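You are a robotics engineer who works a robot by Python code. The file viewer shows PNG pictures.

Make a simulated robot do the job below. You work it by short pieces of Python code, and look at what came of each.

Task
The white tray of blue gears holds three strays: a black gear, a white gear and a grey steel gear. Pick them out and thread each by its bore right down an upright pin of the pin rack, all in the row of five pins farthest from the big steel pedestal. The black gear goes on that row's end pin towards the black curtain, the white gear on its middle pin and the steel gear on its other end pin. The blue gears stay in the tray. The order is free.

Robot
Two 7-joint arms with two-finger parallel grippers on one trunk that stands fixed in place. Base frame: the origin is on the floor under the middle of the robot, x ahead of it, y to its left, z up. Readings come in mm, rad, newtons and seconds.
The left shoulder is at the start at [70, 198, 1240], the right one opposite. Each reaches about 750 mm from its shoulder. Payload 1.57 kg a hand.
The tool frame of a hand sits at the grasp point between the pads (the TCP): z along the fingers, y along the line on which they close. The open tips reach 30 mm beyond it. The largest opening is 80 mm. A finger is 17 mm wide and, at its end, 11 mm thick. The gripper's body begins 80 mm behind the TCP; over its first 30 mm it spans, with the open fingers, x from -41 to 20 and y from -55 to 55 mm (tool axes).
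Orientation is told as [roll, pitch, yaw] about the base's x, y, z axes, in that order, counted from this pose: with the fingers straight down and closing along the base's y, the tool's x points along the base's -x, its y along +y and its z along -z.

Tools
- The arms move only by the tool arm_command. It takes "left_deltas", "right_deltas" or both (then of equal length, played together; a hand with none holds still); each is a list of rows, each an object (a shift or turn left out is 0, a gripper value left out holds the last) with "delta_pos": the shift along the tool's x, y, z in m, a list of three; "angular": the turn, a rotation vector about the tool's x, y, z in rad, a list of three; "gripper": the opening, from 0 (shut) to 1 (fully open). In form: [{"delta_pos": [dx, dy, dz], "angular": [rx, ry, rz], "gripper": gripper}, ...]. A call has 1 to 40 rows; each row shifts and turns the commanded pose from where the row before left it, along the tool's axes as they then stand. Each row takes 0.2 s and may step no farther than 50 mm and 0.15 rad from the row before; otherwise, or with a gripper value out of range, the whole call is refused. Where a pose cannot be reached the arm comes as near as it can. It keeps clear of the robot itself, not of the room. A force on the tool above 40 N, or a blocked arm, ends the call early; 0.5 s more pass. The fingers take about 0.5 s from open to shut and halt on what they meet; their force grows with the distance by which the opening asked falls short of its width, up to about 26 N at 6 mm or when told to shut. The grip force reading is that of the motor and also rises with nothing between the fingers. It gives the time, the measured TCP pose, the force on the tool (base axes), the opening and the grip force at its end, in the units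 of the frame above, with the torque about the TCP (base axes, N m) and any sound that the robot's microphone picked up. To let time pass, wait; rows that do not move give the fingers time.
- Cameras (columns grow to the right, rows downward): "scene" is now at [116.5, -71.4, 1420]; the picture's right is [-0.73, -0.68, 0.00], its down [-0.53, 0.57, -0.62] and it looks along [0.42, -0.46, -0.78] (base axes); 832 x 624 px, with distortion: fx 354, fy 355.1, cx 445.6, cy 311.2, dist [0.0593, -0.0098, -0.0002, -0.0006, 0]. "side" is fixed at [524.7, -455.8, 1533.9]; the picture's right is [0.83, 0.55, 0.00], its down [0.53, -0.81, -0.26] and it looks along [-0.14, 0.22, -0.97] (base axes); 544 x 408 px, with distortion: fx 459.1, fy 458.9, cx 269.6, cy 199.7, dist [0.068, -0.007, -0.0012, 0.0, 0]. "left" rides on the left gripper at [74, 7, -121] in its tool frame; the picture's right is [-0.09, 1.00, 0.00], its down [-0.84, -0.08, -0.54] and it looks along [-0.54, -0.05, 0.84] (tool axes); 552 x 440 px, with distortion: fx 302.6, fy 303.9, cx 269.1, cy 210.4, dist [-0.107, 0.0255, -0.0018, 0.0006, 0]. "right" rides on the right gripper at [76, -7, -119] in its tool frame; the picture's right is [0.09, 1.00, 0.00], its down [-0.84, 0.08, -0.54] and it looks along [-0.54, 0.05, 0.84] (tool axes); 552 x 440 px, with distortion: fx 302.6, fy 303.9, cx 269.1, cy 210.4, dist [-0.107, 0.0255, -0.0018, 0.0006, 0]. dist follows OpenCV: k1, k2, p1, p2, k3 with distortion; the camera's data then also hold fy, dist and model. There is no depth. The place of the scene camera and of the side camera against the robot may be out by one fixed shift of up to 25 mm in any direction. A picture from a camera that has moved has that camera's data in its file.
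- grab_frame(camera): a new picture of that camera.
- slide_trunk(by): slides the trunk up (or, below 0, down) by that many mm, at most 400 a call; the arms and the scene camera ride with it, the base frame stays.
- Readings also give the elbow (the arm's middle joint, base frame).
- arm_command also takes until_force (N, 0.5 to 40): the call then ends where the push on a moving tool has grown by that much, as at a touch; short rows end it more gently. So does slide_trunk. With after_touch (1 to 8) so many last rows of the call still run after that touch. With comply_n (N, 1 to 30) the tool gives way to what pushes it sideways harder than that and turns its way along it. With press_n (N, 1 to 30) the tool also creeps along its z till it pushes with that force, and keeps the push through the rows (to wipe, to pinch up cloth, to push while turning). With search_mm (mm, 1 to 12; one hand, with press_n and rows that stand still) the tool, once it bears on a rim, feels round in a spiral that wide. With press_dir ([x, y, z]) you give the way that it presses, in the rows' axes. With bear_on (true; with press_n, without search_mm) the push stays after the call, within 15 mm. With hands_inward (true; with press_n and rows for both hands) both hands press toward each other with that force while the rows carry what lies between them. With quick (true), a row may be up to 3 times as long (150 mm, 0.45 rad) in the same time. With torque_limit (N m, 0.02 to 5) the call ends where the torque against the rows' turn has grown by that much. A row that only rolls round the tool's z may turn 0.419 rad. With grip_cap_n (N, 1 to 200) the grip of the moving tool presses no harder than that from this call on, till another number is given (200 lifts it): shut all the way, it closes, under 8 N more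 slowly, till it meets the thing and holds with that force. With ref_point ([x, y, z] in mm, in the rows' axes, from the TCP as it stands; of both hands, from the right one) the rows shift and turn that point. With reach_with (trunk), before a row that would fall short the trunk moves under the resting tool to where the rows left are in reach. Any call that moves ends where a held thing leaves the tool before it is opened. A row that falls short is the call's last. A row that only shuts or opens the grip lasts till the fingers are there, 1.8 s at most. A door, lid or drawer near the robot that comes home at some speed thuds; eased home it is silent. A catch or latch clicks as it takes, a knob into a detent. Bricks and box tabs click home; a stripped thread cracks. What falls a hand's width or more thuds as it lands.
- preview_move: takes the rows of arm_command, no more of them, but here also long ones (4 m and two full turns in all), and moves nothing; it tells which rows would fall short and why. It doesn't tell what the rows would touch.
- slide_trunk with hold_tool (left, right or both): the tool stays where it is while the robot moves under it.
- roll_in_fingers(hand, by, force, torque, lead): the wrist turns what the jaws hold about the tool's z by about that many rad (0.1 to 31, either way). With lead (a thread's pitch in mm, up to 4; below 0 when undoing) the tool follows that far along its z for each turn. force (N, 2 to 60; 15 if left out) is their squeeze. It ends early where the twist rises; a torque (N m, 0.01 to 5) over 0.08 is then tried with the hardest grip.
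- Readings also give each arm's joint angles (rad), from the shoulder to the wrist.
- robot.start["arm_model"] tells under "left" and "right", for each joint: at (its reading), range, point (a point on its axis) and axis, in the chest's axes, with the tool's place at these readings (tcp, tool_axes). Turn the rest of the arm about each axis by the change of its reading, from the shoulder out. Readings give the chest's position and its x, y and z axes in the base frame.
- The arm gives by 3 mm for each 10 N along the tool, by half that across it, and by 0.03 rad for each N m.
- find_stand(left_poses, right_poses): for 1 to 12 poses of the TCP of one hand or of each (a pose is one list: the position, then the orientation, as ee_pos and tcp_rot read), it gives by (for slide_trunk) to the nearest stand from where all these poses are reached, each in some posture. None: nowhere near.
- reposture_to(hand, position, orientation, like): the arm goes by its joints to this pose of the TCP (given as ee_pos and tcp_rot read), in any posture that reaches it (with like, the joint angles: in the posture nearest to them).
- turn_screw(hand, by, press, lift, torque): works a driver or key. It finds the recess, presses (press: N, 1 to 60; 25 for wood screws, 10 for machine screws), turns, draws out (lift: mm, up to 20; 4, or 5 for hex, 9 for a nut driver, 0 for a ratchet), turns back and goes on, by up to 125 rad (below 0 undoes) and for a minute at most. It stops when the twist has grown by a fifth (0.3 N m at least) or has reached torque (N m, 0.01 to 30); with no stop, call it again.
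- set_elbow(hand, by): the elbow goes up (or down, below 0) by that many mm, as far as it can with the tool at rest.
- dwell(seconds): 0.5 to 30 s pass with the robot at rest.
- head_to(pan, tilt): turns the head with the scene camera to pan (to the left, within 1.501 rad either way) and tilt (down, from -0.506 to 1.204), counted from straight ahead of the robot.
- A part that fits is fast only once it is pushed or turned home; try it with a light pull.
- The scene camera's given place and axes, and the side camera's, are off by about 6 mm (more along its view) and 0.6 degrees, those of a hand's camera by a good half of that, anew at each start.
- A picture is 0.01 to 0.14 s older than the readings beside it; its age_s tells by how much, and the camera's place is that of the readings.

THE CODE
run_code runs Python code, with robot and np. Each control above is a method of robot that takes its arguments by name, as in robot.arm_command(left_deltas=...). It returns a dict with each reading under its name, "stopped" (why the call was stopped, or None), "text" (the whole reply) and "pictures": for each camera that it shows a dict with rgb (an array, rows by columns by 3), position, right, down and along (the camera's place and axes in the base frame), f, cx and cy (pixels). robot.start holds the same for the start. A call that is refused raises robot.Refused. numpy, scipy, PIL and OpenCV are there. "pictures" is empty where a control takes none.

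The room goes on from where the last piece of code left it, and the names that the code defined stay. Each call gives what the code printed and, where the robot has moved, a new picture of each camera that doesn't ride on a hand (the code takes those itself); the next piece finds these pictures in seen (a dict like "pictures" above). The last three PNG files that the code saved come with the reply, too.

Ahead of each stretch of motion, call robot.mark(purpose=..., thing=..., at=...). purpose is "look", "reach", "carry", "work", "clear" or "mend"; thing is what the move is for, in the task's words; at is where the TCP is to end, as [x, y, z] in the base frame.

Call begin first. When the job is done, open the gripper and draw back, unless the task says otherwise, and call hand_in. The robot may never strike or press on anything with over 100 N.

Request:
begin()

```text
The code runs in /workdir/runs/start0.
time: 0.0
left_ee_pos: [327.7, -45.0, 856.0]
left_tcp_rot: [0.001, 0.001, 0.0]
left_force: [1.0, 0.8, -1.1]
left_wrist_torque: [0.02, 0.0, -0.02]
left_finger_gap: 79.8
left_grip_force: 0.2
left_joint angles: [0.646, 0.246, -1.393, 1.876, 0.686, -1.724, 1.473]
left_elbow: [224.7, 234.2, 1041.9]
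right_ee_pos: [200.8, -263.3, 921.1]
right_tcp_rot: [0.002, 0.0, -0.003]
right_force: [-0.5, 0.1, 0.2]
right_wrist_torque: [0.0, -0.01, 0.01]
right_finger_gap: 79.9
right_grip_force: 0.0
right_joint angles: [0.262, 1.969, -0.918, 2.492, -1.848, 0.887, -2.354]
right_elbow: [68.4, -432.2, 1319.3]
trunk travel left (down, up): [-813.0, 127.0]
chest position: [2.6, -0.9, 1238.9]
chest axes: [[1.0, 0.0002, -0.0015], [-0.0002, 1.0, 0.0012], [0.0015, -0.0012, 1.0]]
head pan, tilt: [-0.826, 0.897]
at 0 s; pictures: scene, side
```

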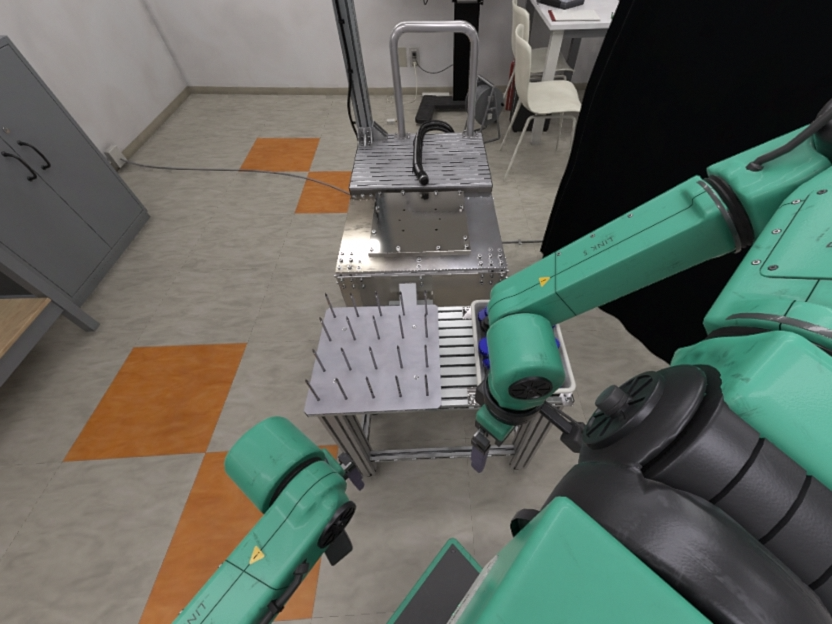

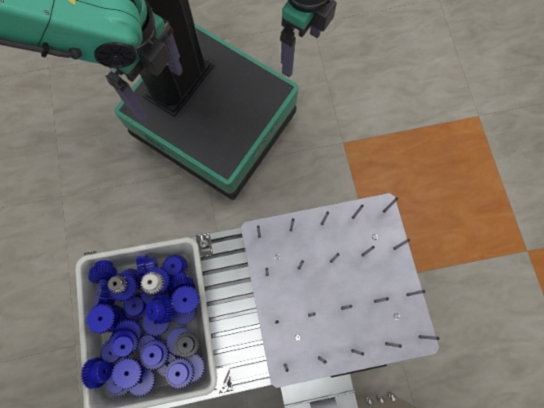

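```python
import cv2, json
from PIL import Image
S=robot.start
print(S.keys())
for k,v in S['pictures'].items():
    print(k,{a:(b if a!='rgb' else b.shape) for a,b in v.items()})
print(json.dumps(S['arm_model'],default=lambda o:np.array(o).tolist()))
def crop(p,box,sc,name):
    im=Image.fromarray(p['rgb'] if isinstance(p,dict) else p).crop(box)
    im=im.resize((int(im.width*sc),int(im.height*sc)),Image.BICUBIC); im.save(name)
crop(S['pictures']['side'],(65,225,245,408),6,'a.png')
crop(S['pictures']['side'],(230,180,450,400),5,'b.png')
crop(S['pictures']['scene'],(290,270,590,430),4,'c.png')
```

```text
dict_keys(['stopped', 'text', 'time', 'left_ee_pos', 'left_tcp_rot', 'left_force', 'left_wrist_torque', 'left_finger_gap', 'left_grip_force', 'left_joint angles', 'left_elbow', 'right_ee_pos', 'right_tcp_rot', 'right_force', 'right_wrist_torque', 'right_finger_gap', 'right_grip_force', 'right_joint angles', 'right_elbow', 'trunk travel left (down, up)', 'chest position', 'chest axes', 'head pan, tilt', 'pictures', 'arm_model'])
scene {'position': array([ 116.5,  -71.4, 1420. ]), 'right': array([-7.345e-01, -6.786e-01,  3.000e-04]), 'down': array([-0.5309,  0.5744, -0.6231]), 'along': array([ 0.4227, -0.4578, -0.7822]), 'f': 354.0, 'cx': 445.6, 'cy': 311.2, 'fy': 355.1, 'dist': array([ 0.0593, -0.0098, -0.0002, -0.0006,  0.    ]), 'model': 'radial', 'age_s': 0.027, 'rgb': (624, 832, 3)}
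right {'position': array([ 123.6, -270.8, 1040.8]), 'right': array([-9.180e-02,  9.958e-01,  9.000e-04]), 'down': array([0.8369, 0.0767, 0.542 ]), 'along': array([ 0.5397,  0.0505, -0.8403]), 'f': 302.6, 'cx': 269.1, 'cy': 210.4, 'fy': 303.9, 'dist': array([-0.107 ,  0.0255, -0.0018,  0.0006,  0.    ]), 'model': 'radial', 'age_s': 0.047, 'rgb': (440, 552, 3)}
left {'position': array([254.5, -37.7, 975.9]), 'right': array([0.0914, 0.9958, 0.0014]), 'down': array([ 0.8378, -0.0777,  0.5404]), 'along': array([ 0.5383, -0.0482, -0.8413]), 'f': 302.6, 'cx': 269.1, 'cy': 210.4, 'fy': 303.9, 'dist': array([-0.107 ,  0.0255, -0.0018,  0.0006,  0.    ]), 'model': 'radial', 'age_s': 0.046, 'rgb': (440, 552, 3)}
side {'position': array([ 524.7, -455.8, 1533.9]), 'right': array([0.835 , 0.5503, 0.    ]), 'down': array([ 0.5313, -0.8061, -0.2605]), 'along': array([-0.1434,  0.2175, -0.9655]), 'f': 459.1, 'cx': 269.6, 'cy': 199.7, 'fy': 458.9, 'dist': array([ 0.068 , -0.007 , -0.0012,  0.    ,  0.    ]), 'model': 'radial', 'age_s': 0.047, 'rgb': (408, 544, 3)}
{"left": {"at": [0.64525, 0.24574, -1.39277, 1.87675, 0.68644, -1.72439, 1.47393], "range": [[-1.15192, 2.96706], [-0.40143, 2.56563], [-2.56563, 2.56563], [0.03491, 2.51327], [-2.86234, 2.86234], [-2.00713, 2.00713], [-3.00197, 3.00197]], "point": [[68.2, 135.0, 0.2], [68.2, 199.8, 0.2], [112.0, 218.0, -57.9], [222.2, 233.9, -195.6], [248.8, 142.6, -202.8], [324.6, -42.5, -172.9], [324.7, -42.6, -227.9]], "axis": [[0.0, -1.0, 0.0012], [0.798, 0.0007, 0.6026], [-0.5845, -0.2424, 0.7744], [-0.7595, -0.1724, -0.6272], [-0.0962, 0.9834, -0.1538], [-0.9952, -0.0976, -0.0014], [-0.0015, 0.0007, 1.0]], "slides": [false, false, false, false, false, false, false], "tcp": [324.9, -42.7, -382.9], "tool_axes": [[-1.0, -0.0008, -0.0015], [-0.0008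, 1.0, -0.0007], [0.0015, -0.0007, -1.0]]}, "right": {"at": [0.26197, 1.9696, -0.91874, 2.49285, -1.84795, 0.88698, -2.35532], "range": [[-1.15192, 2.96706], [-0.40143, 2.56563], [-2.56563, 2.56563], [0.03491, 2.51327], [-2.86234, 2.86234], [-2.00713, 2.00713], [-3.00197, 3.00197]], "point": [[68.2, -132.0, 0.6], [68.2, -196.9, 0.6], [60.6, -265.9, 28.8], [64.5, -435.6, 79.3], [130.2, -408.0, 15.9], [196.2, -261.3, -106.6], [196.3, -261.3, -161.6]], "axis": [[0.0, -1.0, 0.0012], [-0.9655, -0.0003, -0.2604], [-0.1011, -0.9211, 0.376], [0.6218, 0.2365, 0.7466], [0.5498, 0.5472, -0.6312], [-0.7066, 0.7076, -0.0021], [0.0021, -0.0009, -1.0]], "slides": [false, false, false, false, false, false, false], "tcp": [196.7, -261.4, -316.6], "tool_axes": [[-1.0, 0.0016, -0.0021], [0.0016, 1.0, -0.0009], [0.0021, -0.0009, -1.0]]}}
at 0 s; pictures: a.png, b.png, c.png
```

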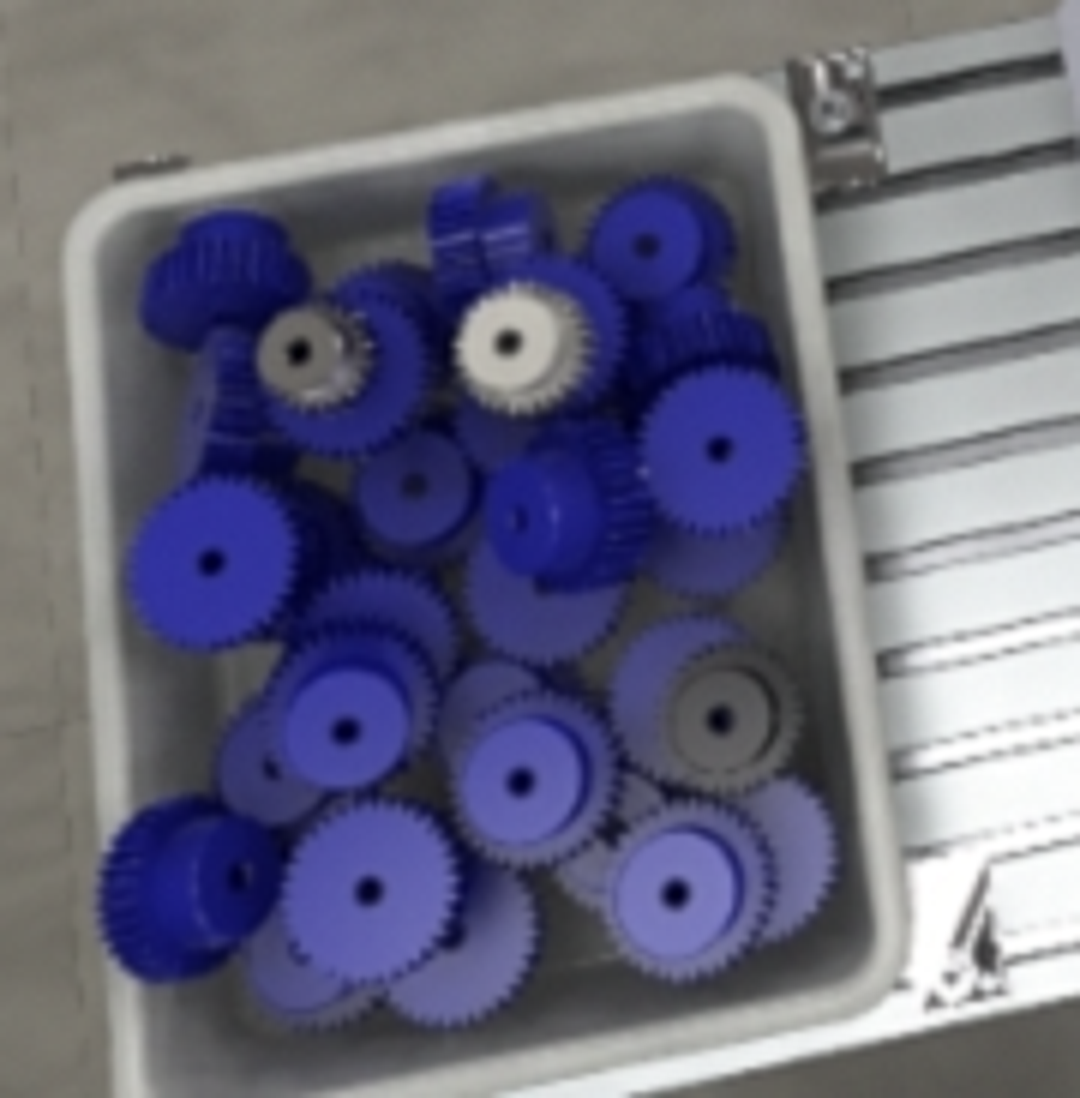

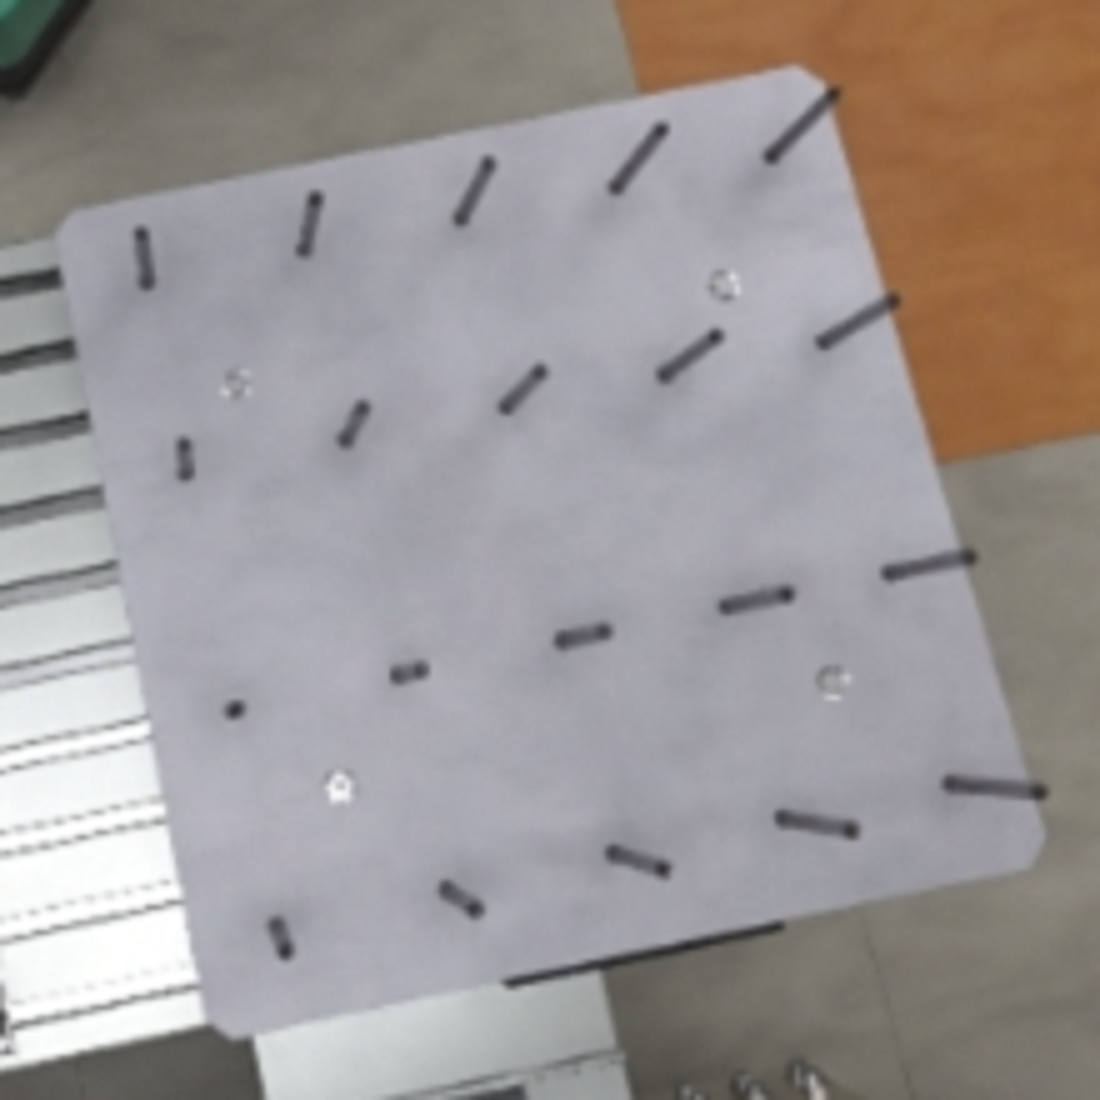

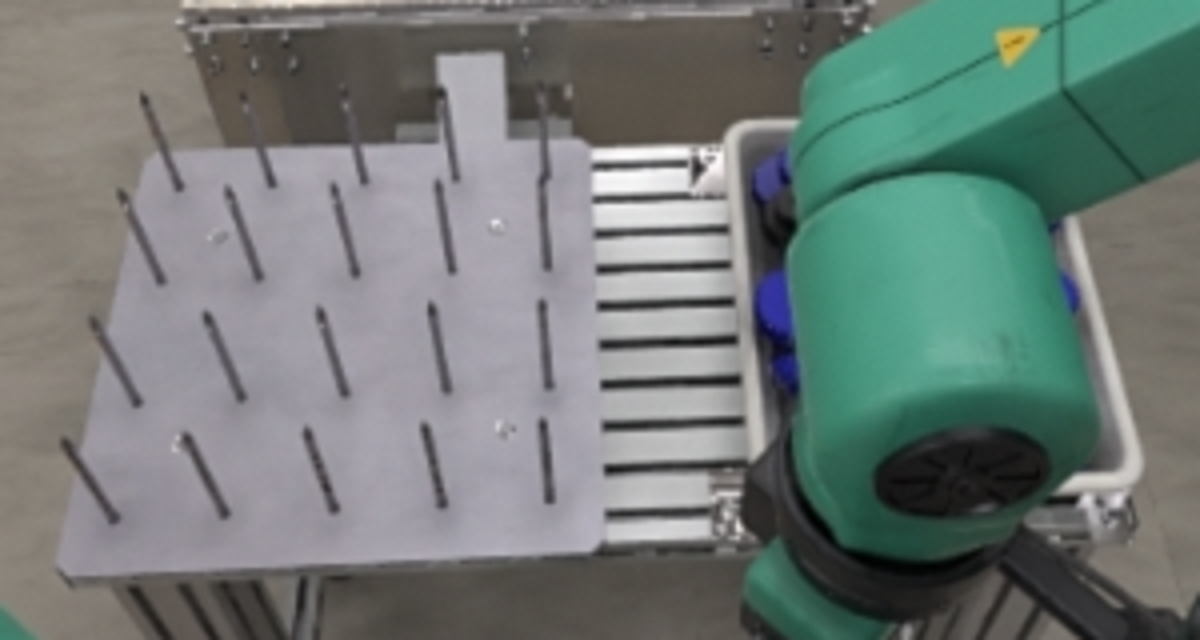

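```python
from scipy.spatial.transform import Rotation as Rot
from scipy.optimize import least_squares
np.set_printoptions(precision=2,suppress=True,linewidth=150)
def K(p): return np.array([[p['f'],0,p['cx']],[0,p['fy'],p['cy']],[0,0,1.]])
def Rc(p): return np.array([p['right'],p['down'],p['along']]).T
def ray(p,uv):
    n=cv2.undistortPointsIter(np.array([[uv]],float),K(p),np.array(p['dist'],float),None,None,(3,100,1e-9))[0,0]
    d=Rc(p)@np.array([n[0],n[1],1]); return np.array(p['position'],float),d/np.linalg.norm(d)
def proj(p,X):
    X=np.atleast_2d(np.array(X,float)); c=(X-p['position'])@np.linalg.inv(Rc(p)).T
    return cv2.projectPoints(c,np.zeros(3),np.zeros(3),K(p),np.array(p['dist'],float))[0][:,0]
def onz(p,uv,z):
    o,d=ray(p,uv); return o+d*(z-o[2])/d[2]
def tri(obs):
    A=np.zeros((3,3));b=np.zeros(3);rs=[ray(p,uv) for p,uv in obs]
    for o,d in rs:
        M=np.eye(3)-np.outer(d,d);A+=M;b+=M@o
    X=np.linalg.solve(A,b)
    return X,[round(np.linalg.norm(np.cross(X-o,d)),2) for o,d in rs]
P0=S['pictures']
def un(uv,box,sc): return ((uv[0]+.5)/sc+box[0]-.5,(uv[1]+.5)/sc+box[1]-.5)
sb=[(147,286),(304,252),(461,220),(616,189),(771,158),(185,474),(344,442),(505,409),(663,377),(822,344),(235,709),(396,675),(560,641),(724,607),(887,573),(277,922),(445,888),(612,853),(781,818),(948,783)]
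st=[(141,231),(316,195),(490,160),(664,127),(836,93),(184,441),(365,404),(543,370),(719,334),(896,299),(235,709),(424,670),(607,631),(790,594),(972,556),(287,953),(479,911),(666,871),(855,831),(1044,793)]
cb=[(549,502),(442,506),(334,511),(225,516),(115,521),(548,387),(447,391),(345,395),(241,400),(138,405),(547,269),(452,272),(356,276),(259,279),(162,283),(546,178),(455,181),(364,183),(272,186),(179,190)]
ct=[(544,418),(425,423),(306,427),(186,433),(64,438),(542,298),(432,303),(320,307),(207,311),(93,315),(543,176),(438,179),(334,183),(228,186),(121,189),(541,83),(442,86),(343,88),(244,91),(142,92)]
for i in range(20):
    b=tri([(P0['side'],un(sb[i],(230,180),5)),(P0['scene'],un(cb[i],(290,270),4))])
    t=tri([(P0['side'],un(st[i],(230,180),5)),(P0['scene'],un(ct[i],(290,270),4))])
    print(i,b,t)
crop(P0['right'],(0,0,552,440),2,'a.png');crop(P0['left'],(0,0,552,440),2,'b.png')
```

```text
0 (array([ 411.99, -323.79,  603.15]), [np.float64(0.36), np.float64(0.36)]) (array([ 411.22, -323.88,  710.38]), [np.float64(0.55), np.float64(0.55)])
1 (array([ 458.17, -276.75,  604.75]), [np.float64(0.2), np.float64(0.2)]) (array([ 457.66, -277.  ,  710.36]), [np.float64(0.17), np.float64(0.17)])
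2 (array([ 504.85, -229.81,  604.42]), [np.float64(0.02), np.float64(0.02)]) (array([ 504.12, -230.67,  710.94]), [np.float64(0.08), np.float64(0.08)])
3 (array([ 551.48, -183.19,  604.04]), [np.float64(0.07), np.float64(0.07)]) (array([ 551.09, -184.14,  709.11]), [np.float64(0.11), np.float64(0.11)])
4 (array([ 598.13, -136.59,  603.94]), [np.float64(0.01), np.float64(0.01)]) (array([ 597.58, -137.77,  709.06]), [np.float64(0.21), np.float64(0.21)])
5 (array([ 467.51, -379.28,  606.71]), [np.float64(0.41), np.float64(0.41)]) (array([ 466.94, -378.94,  712.64]), [np.float64(0.21), np.float64(0.21)])
6 (array([ 513.97, -333.17,  605.87]), [np.float64(0.69), np.float64(0.69)]) (array([ 513.37, -332.5 ,  711.36]), [np.float64(0.65), np.float64(0.65)])
7 (array([ 560.8 , -286.37,  605.62]), [np.float64(0.4), np.float64(0.4)]) (array([ 560.36, -286.5 ,  710.21]), [np.float64(0.33), np.float64(0.33)])
8 (array([ 607.62, -239.44,  604.47]), [np.float64(0.93), np.float64(0.93)]) (array([ 606.56, -240.18,  710.37]), [np.float64(0.05), np.float64(0.05)])
9 (array([ 654.02, -192.61,  603.92]), [np.float64(0.45), np.float64(0.45)]) (array([ 653.12, -193.94,  710.18]), [np.float64(0.16), np.float64(0.16)])
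10 (array([ 533.34, -444.26,  607.12]), [np.float64(0.01), np.float64(0.01)]) (array([ 532.3 , -445.63,  710.82]), [np.float64(0.12), np.float64(0.12)])
11 (array([ 579.26, -398.41,  607.24]), [np.float64(0.72), np.float64(0.72)]) (array([ 579.77, -398.71,  710.61]), [np.float64(0.26), np.float64(0.26)])
12 (array([ 626.04, -351.86,  606.07]), [np.float64(0.8), np.float64(0.8)]) (array([ 625.92, -352.26,  710.09]), [np.float64(0.19), np.float64(0.19)])
13 (array([ 672.76, -305.17,  606.42]), [np.float64(0.81), np.float64(0.81)]) (array([ 672.68, -305.88,  710.01]), [np.float64(0.15), np.float64(0.15)])
14 (array([ 719.16, -258.51,  605.94]), [np.float64(0.58), np.float64(0.58)]) (array([ 718.8 , -259.34,  710.64]), [np.float64(0.47), np.float64(0.47)])
15 (array([ 588.92, -499.93,  608.81]), [np.float64(0.27), np.float64(0.27)]) (array([ 589.74, -501.64,  709.74]), [np.float64(0.08), np.float64(0.08)])
16 (array([ 636.03, -454.24,  607.31]), [np.float64(0.78), np.float64(0.78)]) (array([ 636.58, -454.79,  709.58]), [np.float64(0.02), np.float64(0.02)])
17 (array([ 682.39, -408.18,  607.96]), [np.float64(1.01), np.float64(1.01)]) (array([ 682.64, -408.61,  710.4 ]), [np.float64(0.47), np.float64(0.47)])
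18 (array([ 729.39, -361.59,  607.4 ]), [np.float64(0.84), np.float64(0.84)]) (array([ 728.97, -362.22,  710.19]), [np.float64(0.2), np.float64(0.2)])
19 (array([ 776.21, -314.76,  606.05]), [np.float64(0.96), np.float64(0.96)]) (array([ 775.57, -315.85,  711.65]), [np.float64(0.65), np.float64(0.65)])
at 0 s; pictures: a.png, b.png
```

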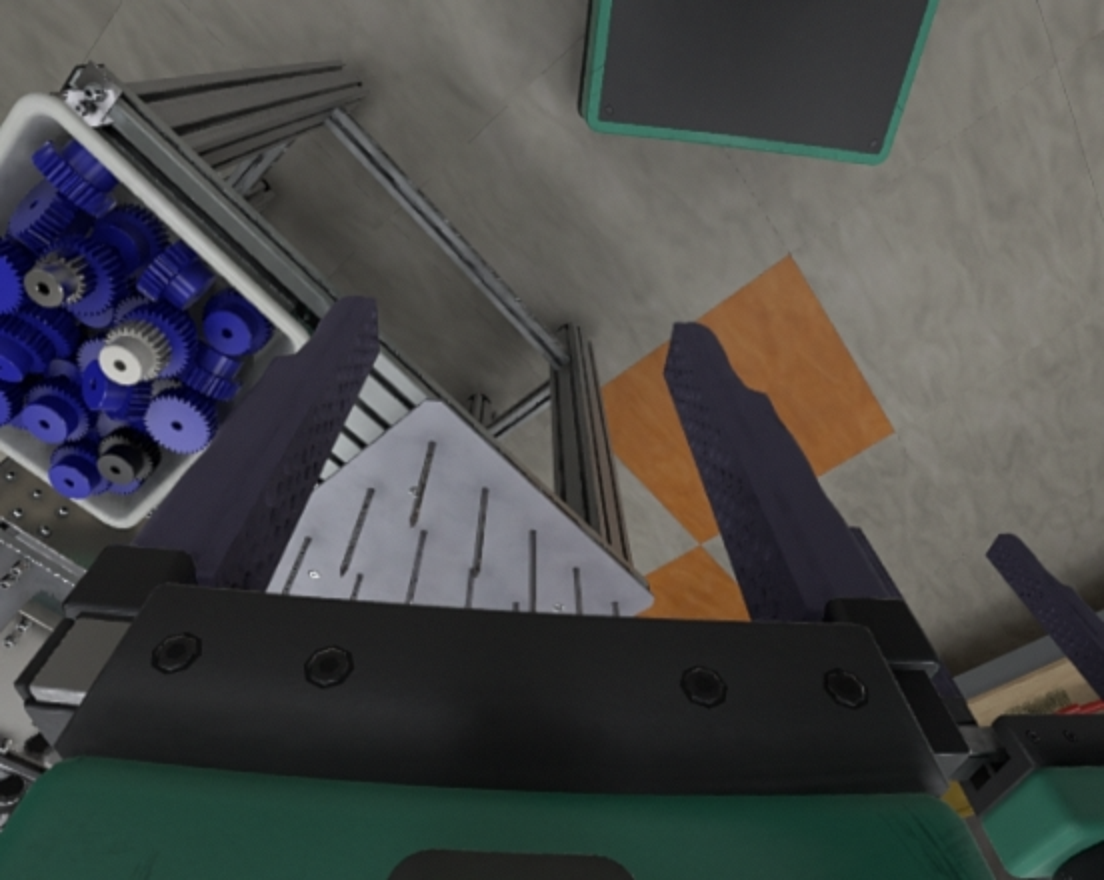

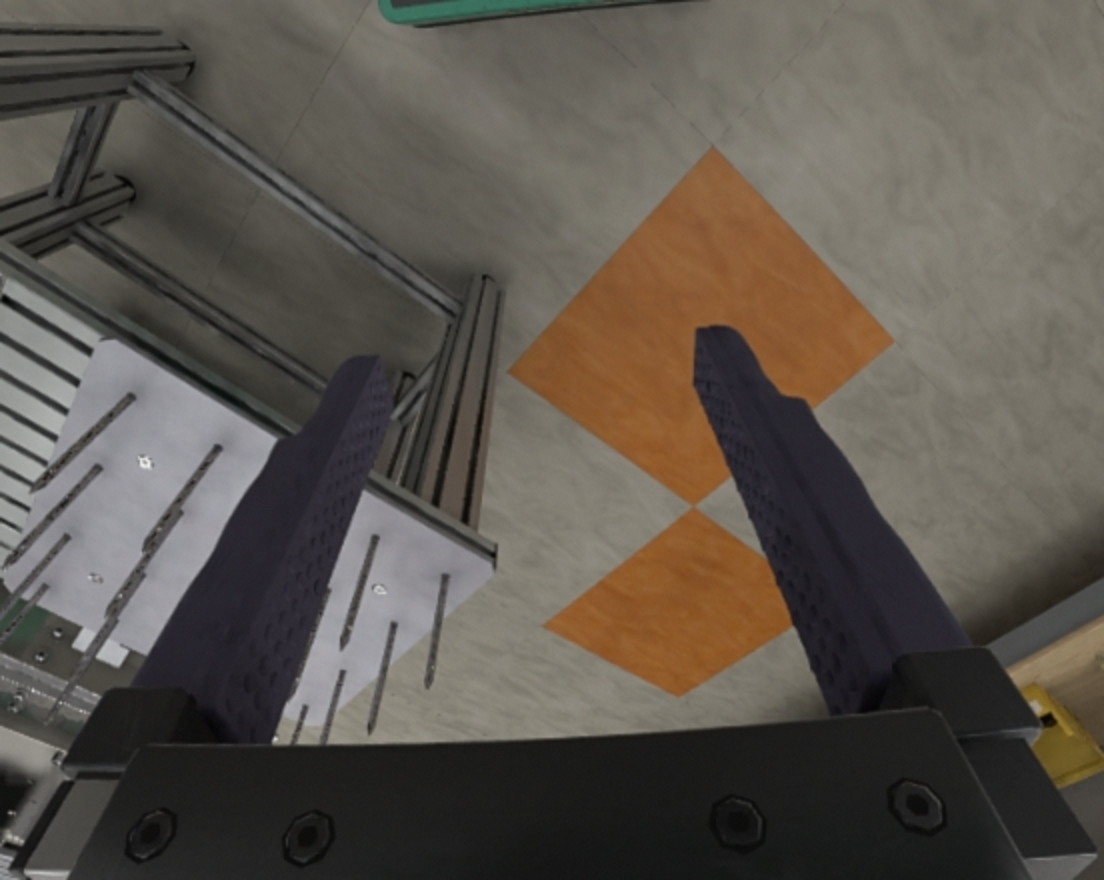

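```python
def grab(cam,n=1):
    ps=[robot.grab_frame(camera=cam)['pictures'][cam] for _ in range(n)]
    p=dict(ps[-1]); p['rgb']=np.clip(np.mean([q['rgb'].astype(float) for q in ps],0)+.5,0,255).astype(np.uint8)
    return p
A0={c:grab(c,4) for c in ['side','right','left','scene']}
for c in A0: print(c,A0[c]['position'],A0[c]['along'])
def cropg(p,box,sc,name,gam=1.0,grid=10):
    rgb=p['rgb'] if isinstance(p,dict) else p
    rgb=(255*(rgb/255.)**gam).astype(np.uint8)
    im=Image.fromarray(rgb).crop(box)
    im=np.array(im.resize((int(im.width*sc),int(im.height*sc)),Image.BICUBIC))
    if grid:
        for u in range(-(-box[0]//grid)*grid,box[2],grid):
            x=int((u-box[0]+.5)*sc); cv2.line(im,(x,0),(x,8),(255,255,0),1); cv2.putText(im,str(u),(x-12,20),0,.4,(255,255,0),1)
        for v in range(-(-box[1]//grid)*grid,box[3],grid):
            y=int((v-box[1]+.5)*sc); cv2.line(im,(0,y),(8,y),(255,255,0),1); cv2.putText(im,str(v),(10,y+4),0,.4,(255,255,0),1)
    if name: Image.fromarray(im).save(name)
    return im
cropg(A0['right'],(0,110,130,260),8,'a.png',.8)
cropg(A0['side'],(95,255,185,310),12,'b.png',.8)
cropg(A0['side'],(155,315,220,375),12,'c.png',.8)
```

```text
side [ 524.7 -455.8 1533.9] [-0.14  0.22 -0.97]
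right [ 123.6 -270.8 1040.8] [ 0.54  0.05 -0.84]
left [254.5 -37.7 975.9] [ 0.54 -0.05 -0.84]
scene [ 116.5  -71.4 1420. ] [ 0.42 -0.46 -0.78]
at 0 s; pictures: a.png, b.png, c.png
```

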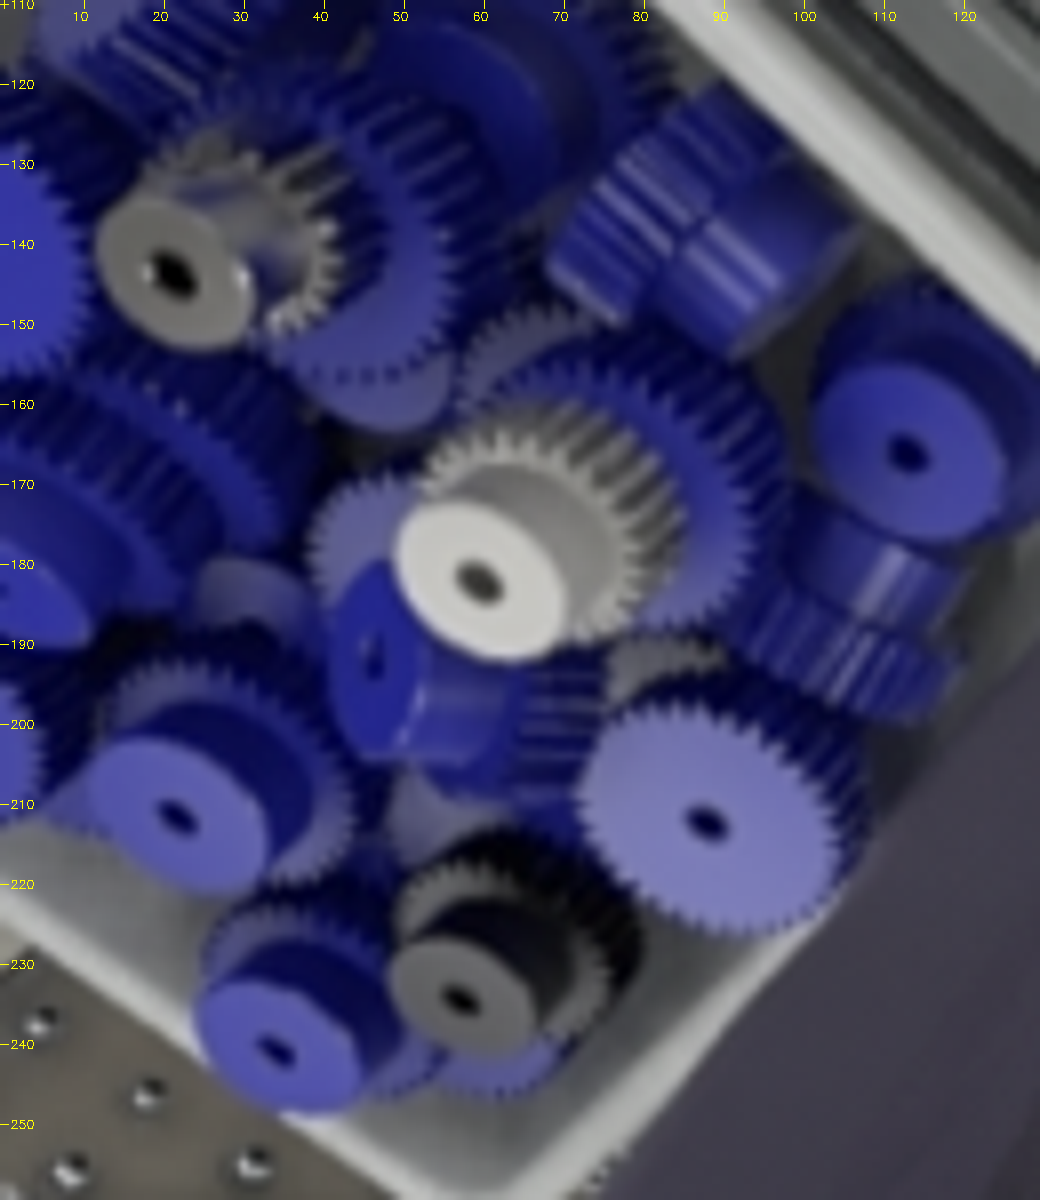

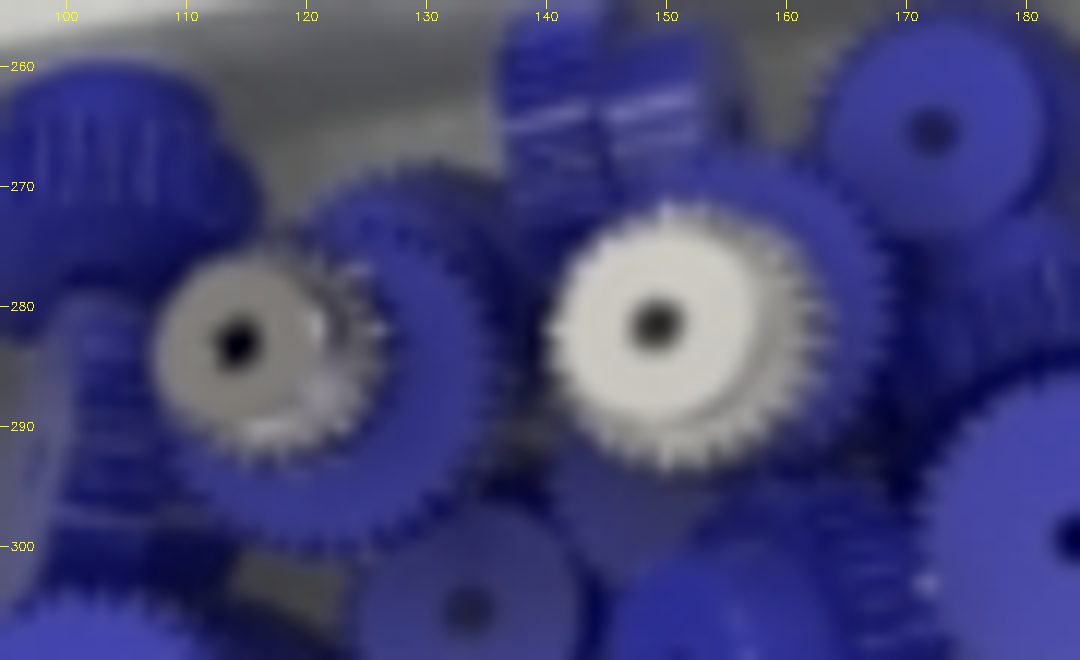

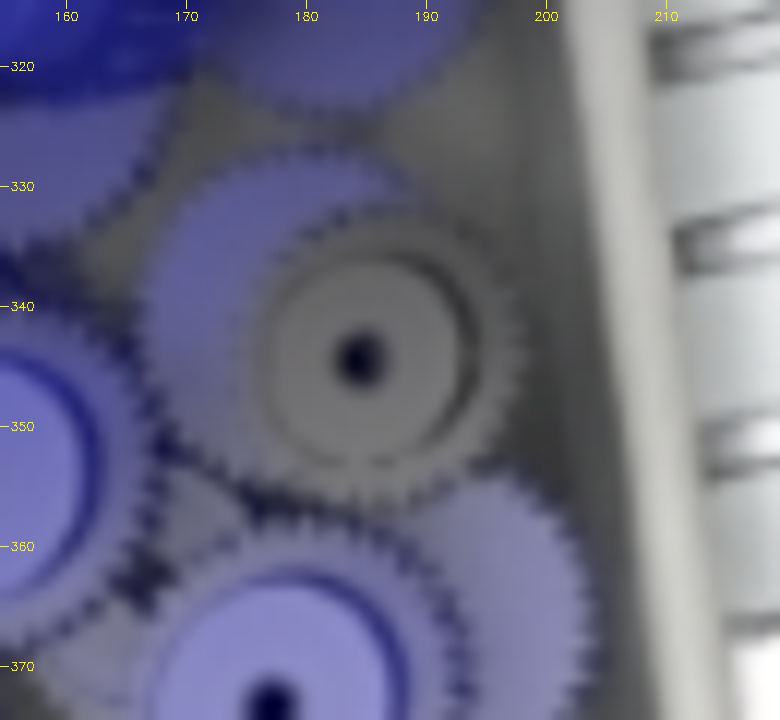

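```python
gs={'steel':((114.3,283.1),(21.2,143.8)),'white':((149.2,281.5),(59.4,182.4)),'black':((184.5,344.5),(57.1,234.5)),
    'b1':((172.3,265.5),(113.1,166.2)),'b2':((177.1,373.5),(34,240.9)),'b3':((184.4,299.4),(87.8,212.4)),'b4':(un((520,782),(65,225),6),(21.6,211.6))}
for k,(a,b) in gs.items(): print(k,tri([(A0['side'],a),(A0['right'],b)]))
cropg(A0['right'],(130,190,330,315),6,'a.png',1)
cropg(A0['left'],(0,160,140,370),6,'b.png',1)
cropg(A0['left'],(130,240,260,380),8,'c.png',1)
```

```text
steel (array([ 262.45, -546.05,  725.21]), [np.float64(0.86), np.float64(0.86)])
white (array([ 310.45, -511.8 ,  724.85]), [np.float64(1.26), np.float64(1.26)])
black (array([ 419.44, -565.74,  694.72]), [np.float64(1.04), np.float64(1.04)])
b1 (array([ 312.82, -468.99,  665.92]), [np.float64(1.49), np.float64(1.49)])
b2 (array([ 436.78, -609.87,  694.62]), [np.float64(0.89), np.float64(0.89)])
b3 (array([ 373.79, -505.05,  694.72]), [np.float64(1.5), np.float64(1.5)])
b4 (array([ 381.94, -609.97,  695.02]), [np.float64(0.83), np.float64(0.83)])
at 0 s; pictures: a.png, b.png, c.png
```

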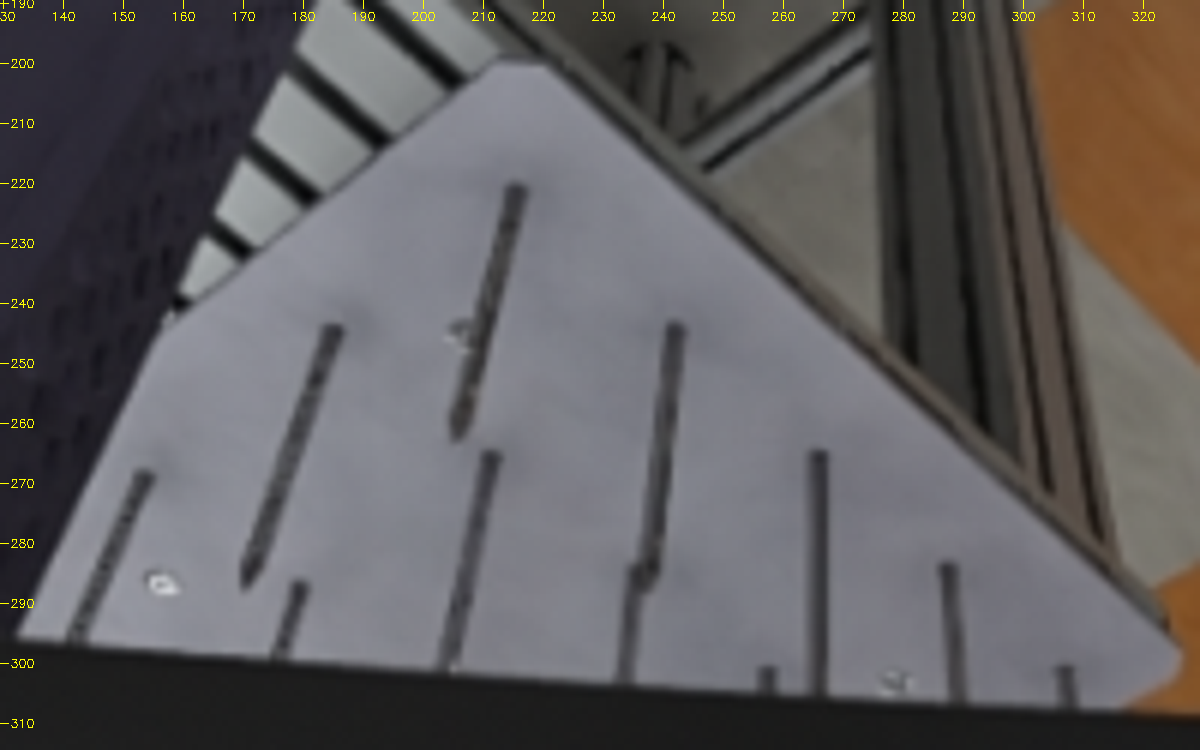

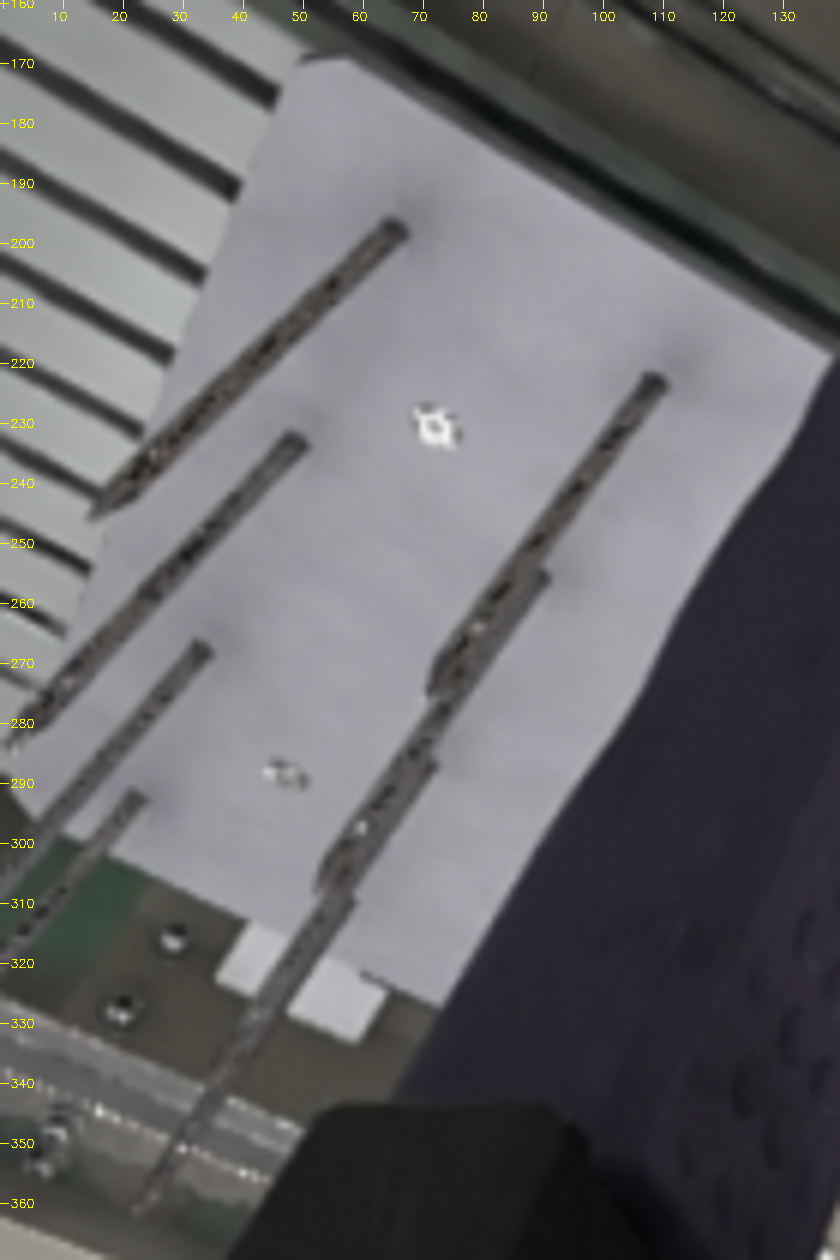

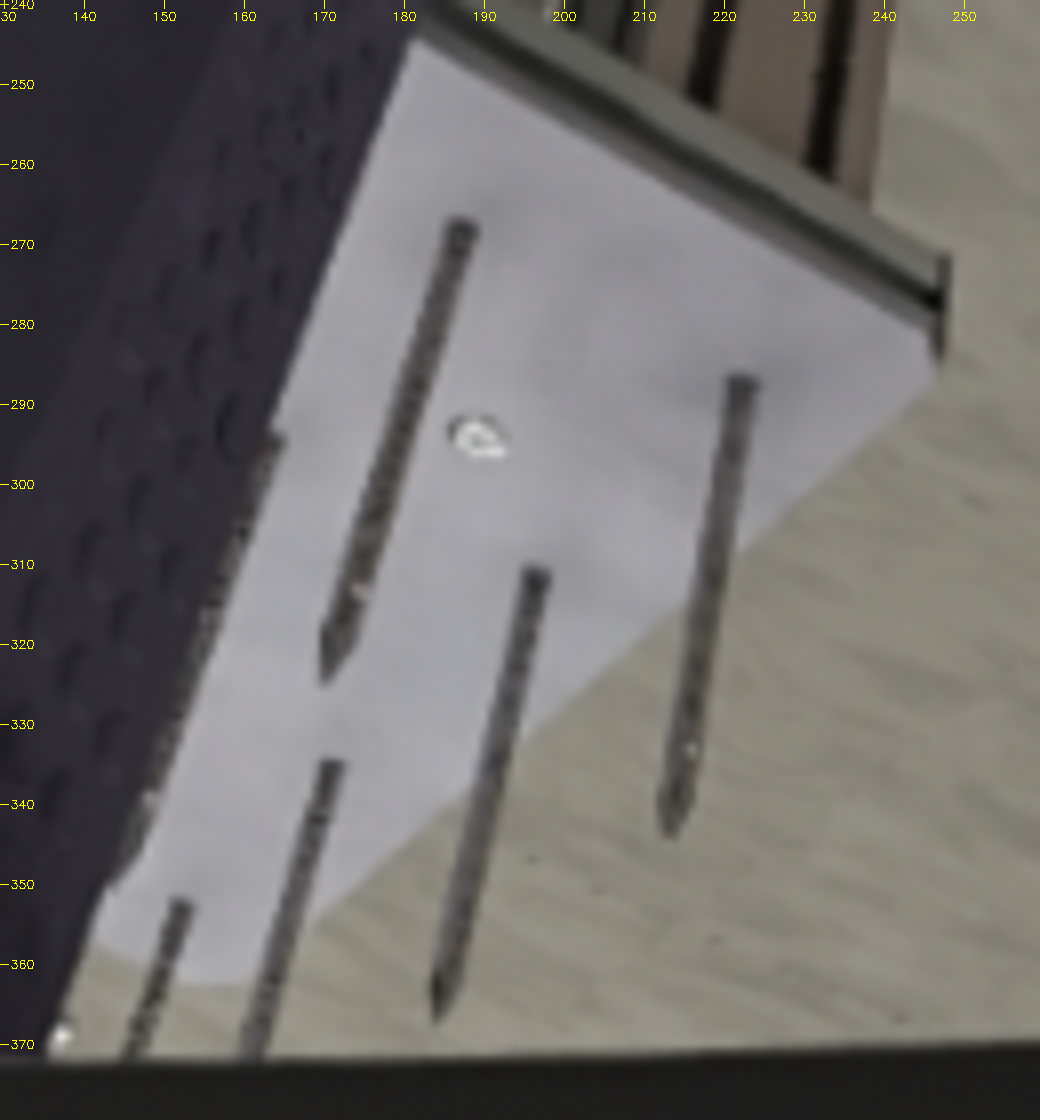

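```python
OBS=[]  # (camname, pic, key, uv, sigma)
for i in range(20):
    OBS.append(('side',A0['side'],('b',i),un(sb[i],(230,180),5),.5))
    OBS.append(('side',A0['side'],('s',i),un(st[i],(230,180),5),.6))
    OBS.append(('scene',A0['scene'],('b',i),un(cb[i],(290,270),4),.5))
    OBS.append(('scene',A0['scene'],('s',i),un(ct[i],(290,270),4),.8))
for k,uv in {('b',0):(215.5,221.5),('t',0):(205.6,263.5),('b',1):(242,244.3),('t',1):(237.5,288.5),('b',2):(266,265.5),('b',3):(287.5,284.3),('b',4):(307,301.3),('b',5):(185,244.7),('t',5):(170.3,288),('b',6):(211.5,265.5),('b',7):(235.7,284.3),('b',8):(257.5,301.4),('b',10):(153.6,268.7),('b',11):(179.5,287.1)}.items():
    OBS.append(('right',A0['right'],k,uv,.5))
for k,uv in {('b',0):(65.3,197.8),('t',0):(14.3,246.2),('b',1):(108.6,223.3),('t',1):(70.7,275.8),('b',5):(48.8,233),('b',10):(33.2,267.7),('b',15):(22.3,292.3),('b',3):(187.2,268.2),('t',3):(170,325.3),('b',4):(222.2,287.4),('t',4):(213,344.5),('b',9):(196.5,311.3),('t',9):(184,367.5),('b',14):(170.9,335.3),('b',19):(152.3,352.7)}.items():
    OBS.append(('left',A0['left'],k,uv,.5))
PTS={}
for k,(a,b) in gs.items():
    OBS.append(('side',A0['side'],k,a,.3));OBS.append(('right',A0['right'],k,b,.3))
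    PTS[k]=tri([(A0['side'],a),(A0['right'],b)])[0]
CAL={c:np.zeros(6) for c in ['side','scene','right','left']}; CAL['shift']=np.zeros(3)
GRID=np.array([412,-324,605,np.pi/4,66,79,172,251,110,105.])
def corr(p,cam,cal=None):
    cal=cal or CAL; c=cal[cam]; R=Rc(p); U,_,Vt=np.linalg.svd(R); R=U@Vt
    q=dict(p); q['position']=p['position']+R@c[:3]+(cal['shift'] if cam in('side','scene') else 0)
    R=R@Rot.from_rotvec(c[3:]*np.pi/180).as_matrix(); q['right'],q['down'],q['along']=R.T; return q
def pin(kind,i,g=None):
    g=GRID if g is None else g
    u=np.array([np.cos(g[3]),np.sin(g[3]),0]);v=np.array([u[1],-u[0],0])
    return g[:3]+u*g[4]*(i%5)+v*[0,g[5],g[6],g[7]][i//5]+np.array([0,0,{'b':0,'t':g[8],'s':g[9]}[kind]])
def BA(verbose=True):
    global GRID
    names=list(PTS); cams=['side','scene','right','left']
    x0=np.concatenate([np.concatenate([CAL[c] for c in cams]),CAL['shift'],GRID]+[PTS[n] for n in names])
    def unpack(x):
        cal={c:x[6*i:6*i+6] for i,c in enumerate(cams)};cal['shift']=x[24:27]
        return cal,x[27:37],{n:x[37+3*i:40+3*i] for i,n in enumerate(names)}
    groups={}
    for o in OBS: groups.setdefault(id(o[1]),[]).append(o)
    def f(x):
        cal,g,pts=unpack(x);r=[]
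        for os in groups.values():
            q=corr(os[0][1],os[0][0],cal)
            X=[pts[o[2]] if isinstance(o[2],str) else pin(*o[2],g) for o in os]
            r.append(((proj(q,X)-np.array([o[3] for o in os]))/np.array([o[4] for o in os])[:,None]).ravel())
        for c in cams: r.append(cal[c]/(np.array([3.5,3.5,6,.35,.35,.35])*(1 if c in('side','scene') else .55)))
        r.append(cal['shift']/12)
        return np.concatenate(r)
    s=least_squares(f,x0,x_scale='jac'); cal,g,pts=unpack(s.x)
    CAL.update(cal);GRID=g;PTS.update(pts)
    sd=np.sqrt(np.diag(np.linalg.inv(s.jac.T@s.jac))); sc,sg,sp=unpack(sd)
    if verbose:
        print('rms',np.sqrt(np.mean(s.fun**2)),'max',np.abs(s.fun).max())
        for c in cal: print(c,cal[c],'sd',sc[c])
        print('grid',g,sg)
        for n in pts: print(n,pts[n],sp[n])
BA()
print([pin('t',i) for i in (0,2,4)])
```

```text
rms 0.43845440191006096 max 2.2522765730616183
side [-1.48  0.3  -2.83  0.   -0.01 -0.15] sd [2.89 3.16 4.31 0.15 0.14 0.14]
scene [-2.04 -1.21  0.3   0.07  0.21 -0.04] sd [2.89 3.17 4.16 0.2  0.17 0.16]
right [ 0.7   3.9  -4.75 -0.16  0.01  0.11] sd [1.66 1.56 2.44 0.14 0.13 0.14]
left [-0.97 -4.34  5.55  0.1   0.11  0.02] sd [1.69 1.53 2.43 0.11 0.12 0.12]
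shift [14.71 -7.28 17.97] sd [3.83 3.62 5.45]
grid [ 425.6  -332.53  627.65    0.79   65.7    78.91  171.83  251.53  103.96  103.68] [2.65 2.19 3.96 0.   0.55 0.71 1.44 2.08 1.02 1.32]
steel [ 268.93 -557.78  717.65] [2.06 3.73 3.39]
white [ 318.64 -521.99  718.  ] [2.2  3.44 3.37]
black [ 431.45 -577.37  687.78] [2.79 3.91 3.6 ]
b1 [ 321.07 -477.4   656.97] [2.21 3.15 3.85]
b2 [ 449.41 -623.04  687.72] [2.92 4.27 3.62]
b3 [ 384.17 -514.66  687.52] [2.5  3.41 3.58]
b4 [ 392.74 -623.42  687.57] [2.6  4.26 3.61]
[array([ 425.6 , -332.53,  731.61]), array([ 518.35, -239.45,  731.61]), array([ 611.1 , -146.37,  731.61])]
at 0 s; pictures: none, as the robot has not moved
```

```python
R0=np.diag([-1.,1,-1])
def Rt(rpy): return Rot.from_euler('xyz',rpy).as_matrix()@R0
def pose(r,h='right'): return np.array(r[h+'_ee_pos'],float),Rt(r[h+'_tcp_rot'])
def mark(im,box,sc,uvs,col,r=3):
    for u,v in uvs: cv2.circle(im,(int((u-box[0]+.5)*sc),int((v-box[1]+.5)*sc)),r,col,1)
for h,n in(('right','a.png'),('left','b.png')):
    t,R=pose(S,h)
    X=[t+R@np.array([x,y,z]) for x in(-8.5,8.5) for y in(-40,40) for z in (30,0)]
    box=(140,130,400,260)
    im=cropg(A0[h],box,5,None,.6)
    mark(im,box,5,proj(A0[h],X),(255,0,0)); mark(im,box,5,proj(corr(A0[h],h),X),(0,255,0))
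    Image.fromarray(im).save(n)
    print(h,R.T@(A0[h]['position']-t),R.T@(corr(A0[h],h)['position']-t))
ims=[]
for cam,box in (('side',(95,10,335,130)),('scene',(310,400,550,520))):
    im=cropg(A0[cam],box,5,None,.7)
    for h in('right','left'):
        t,R=pose(S,h)
        X=[t+R@np.array([x,y,z]) for x in(-6,6) for y in(-40,40) for z in (30,)]
        mark(im,box,5,proj(A0[cam],X),(255,0,0)); mark(im,box,5,proj(corr(A0[cam],cam),X),(0,255,0))
    ims.append(im)
Image.fromarray(np.vstack(ims)).save('c.png')
```

```text
right [  77.18   -7.49 -119.72] [  76.54   -6.73 -125.82]
left [  73.32    7.42 -119.82] [  74.05    6.51 -112.81]
at 0 s; pictures: a.png, b.png, c.png
```

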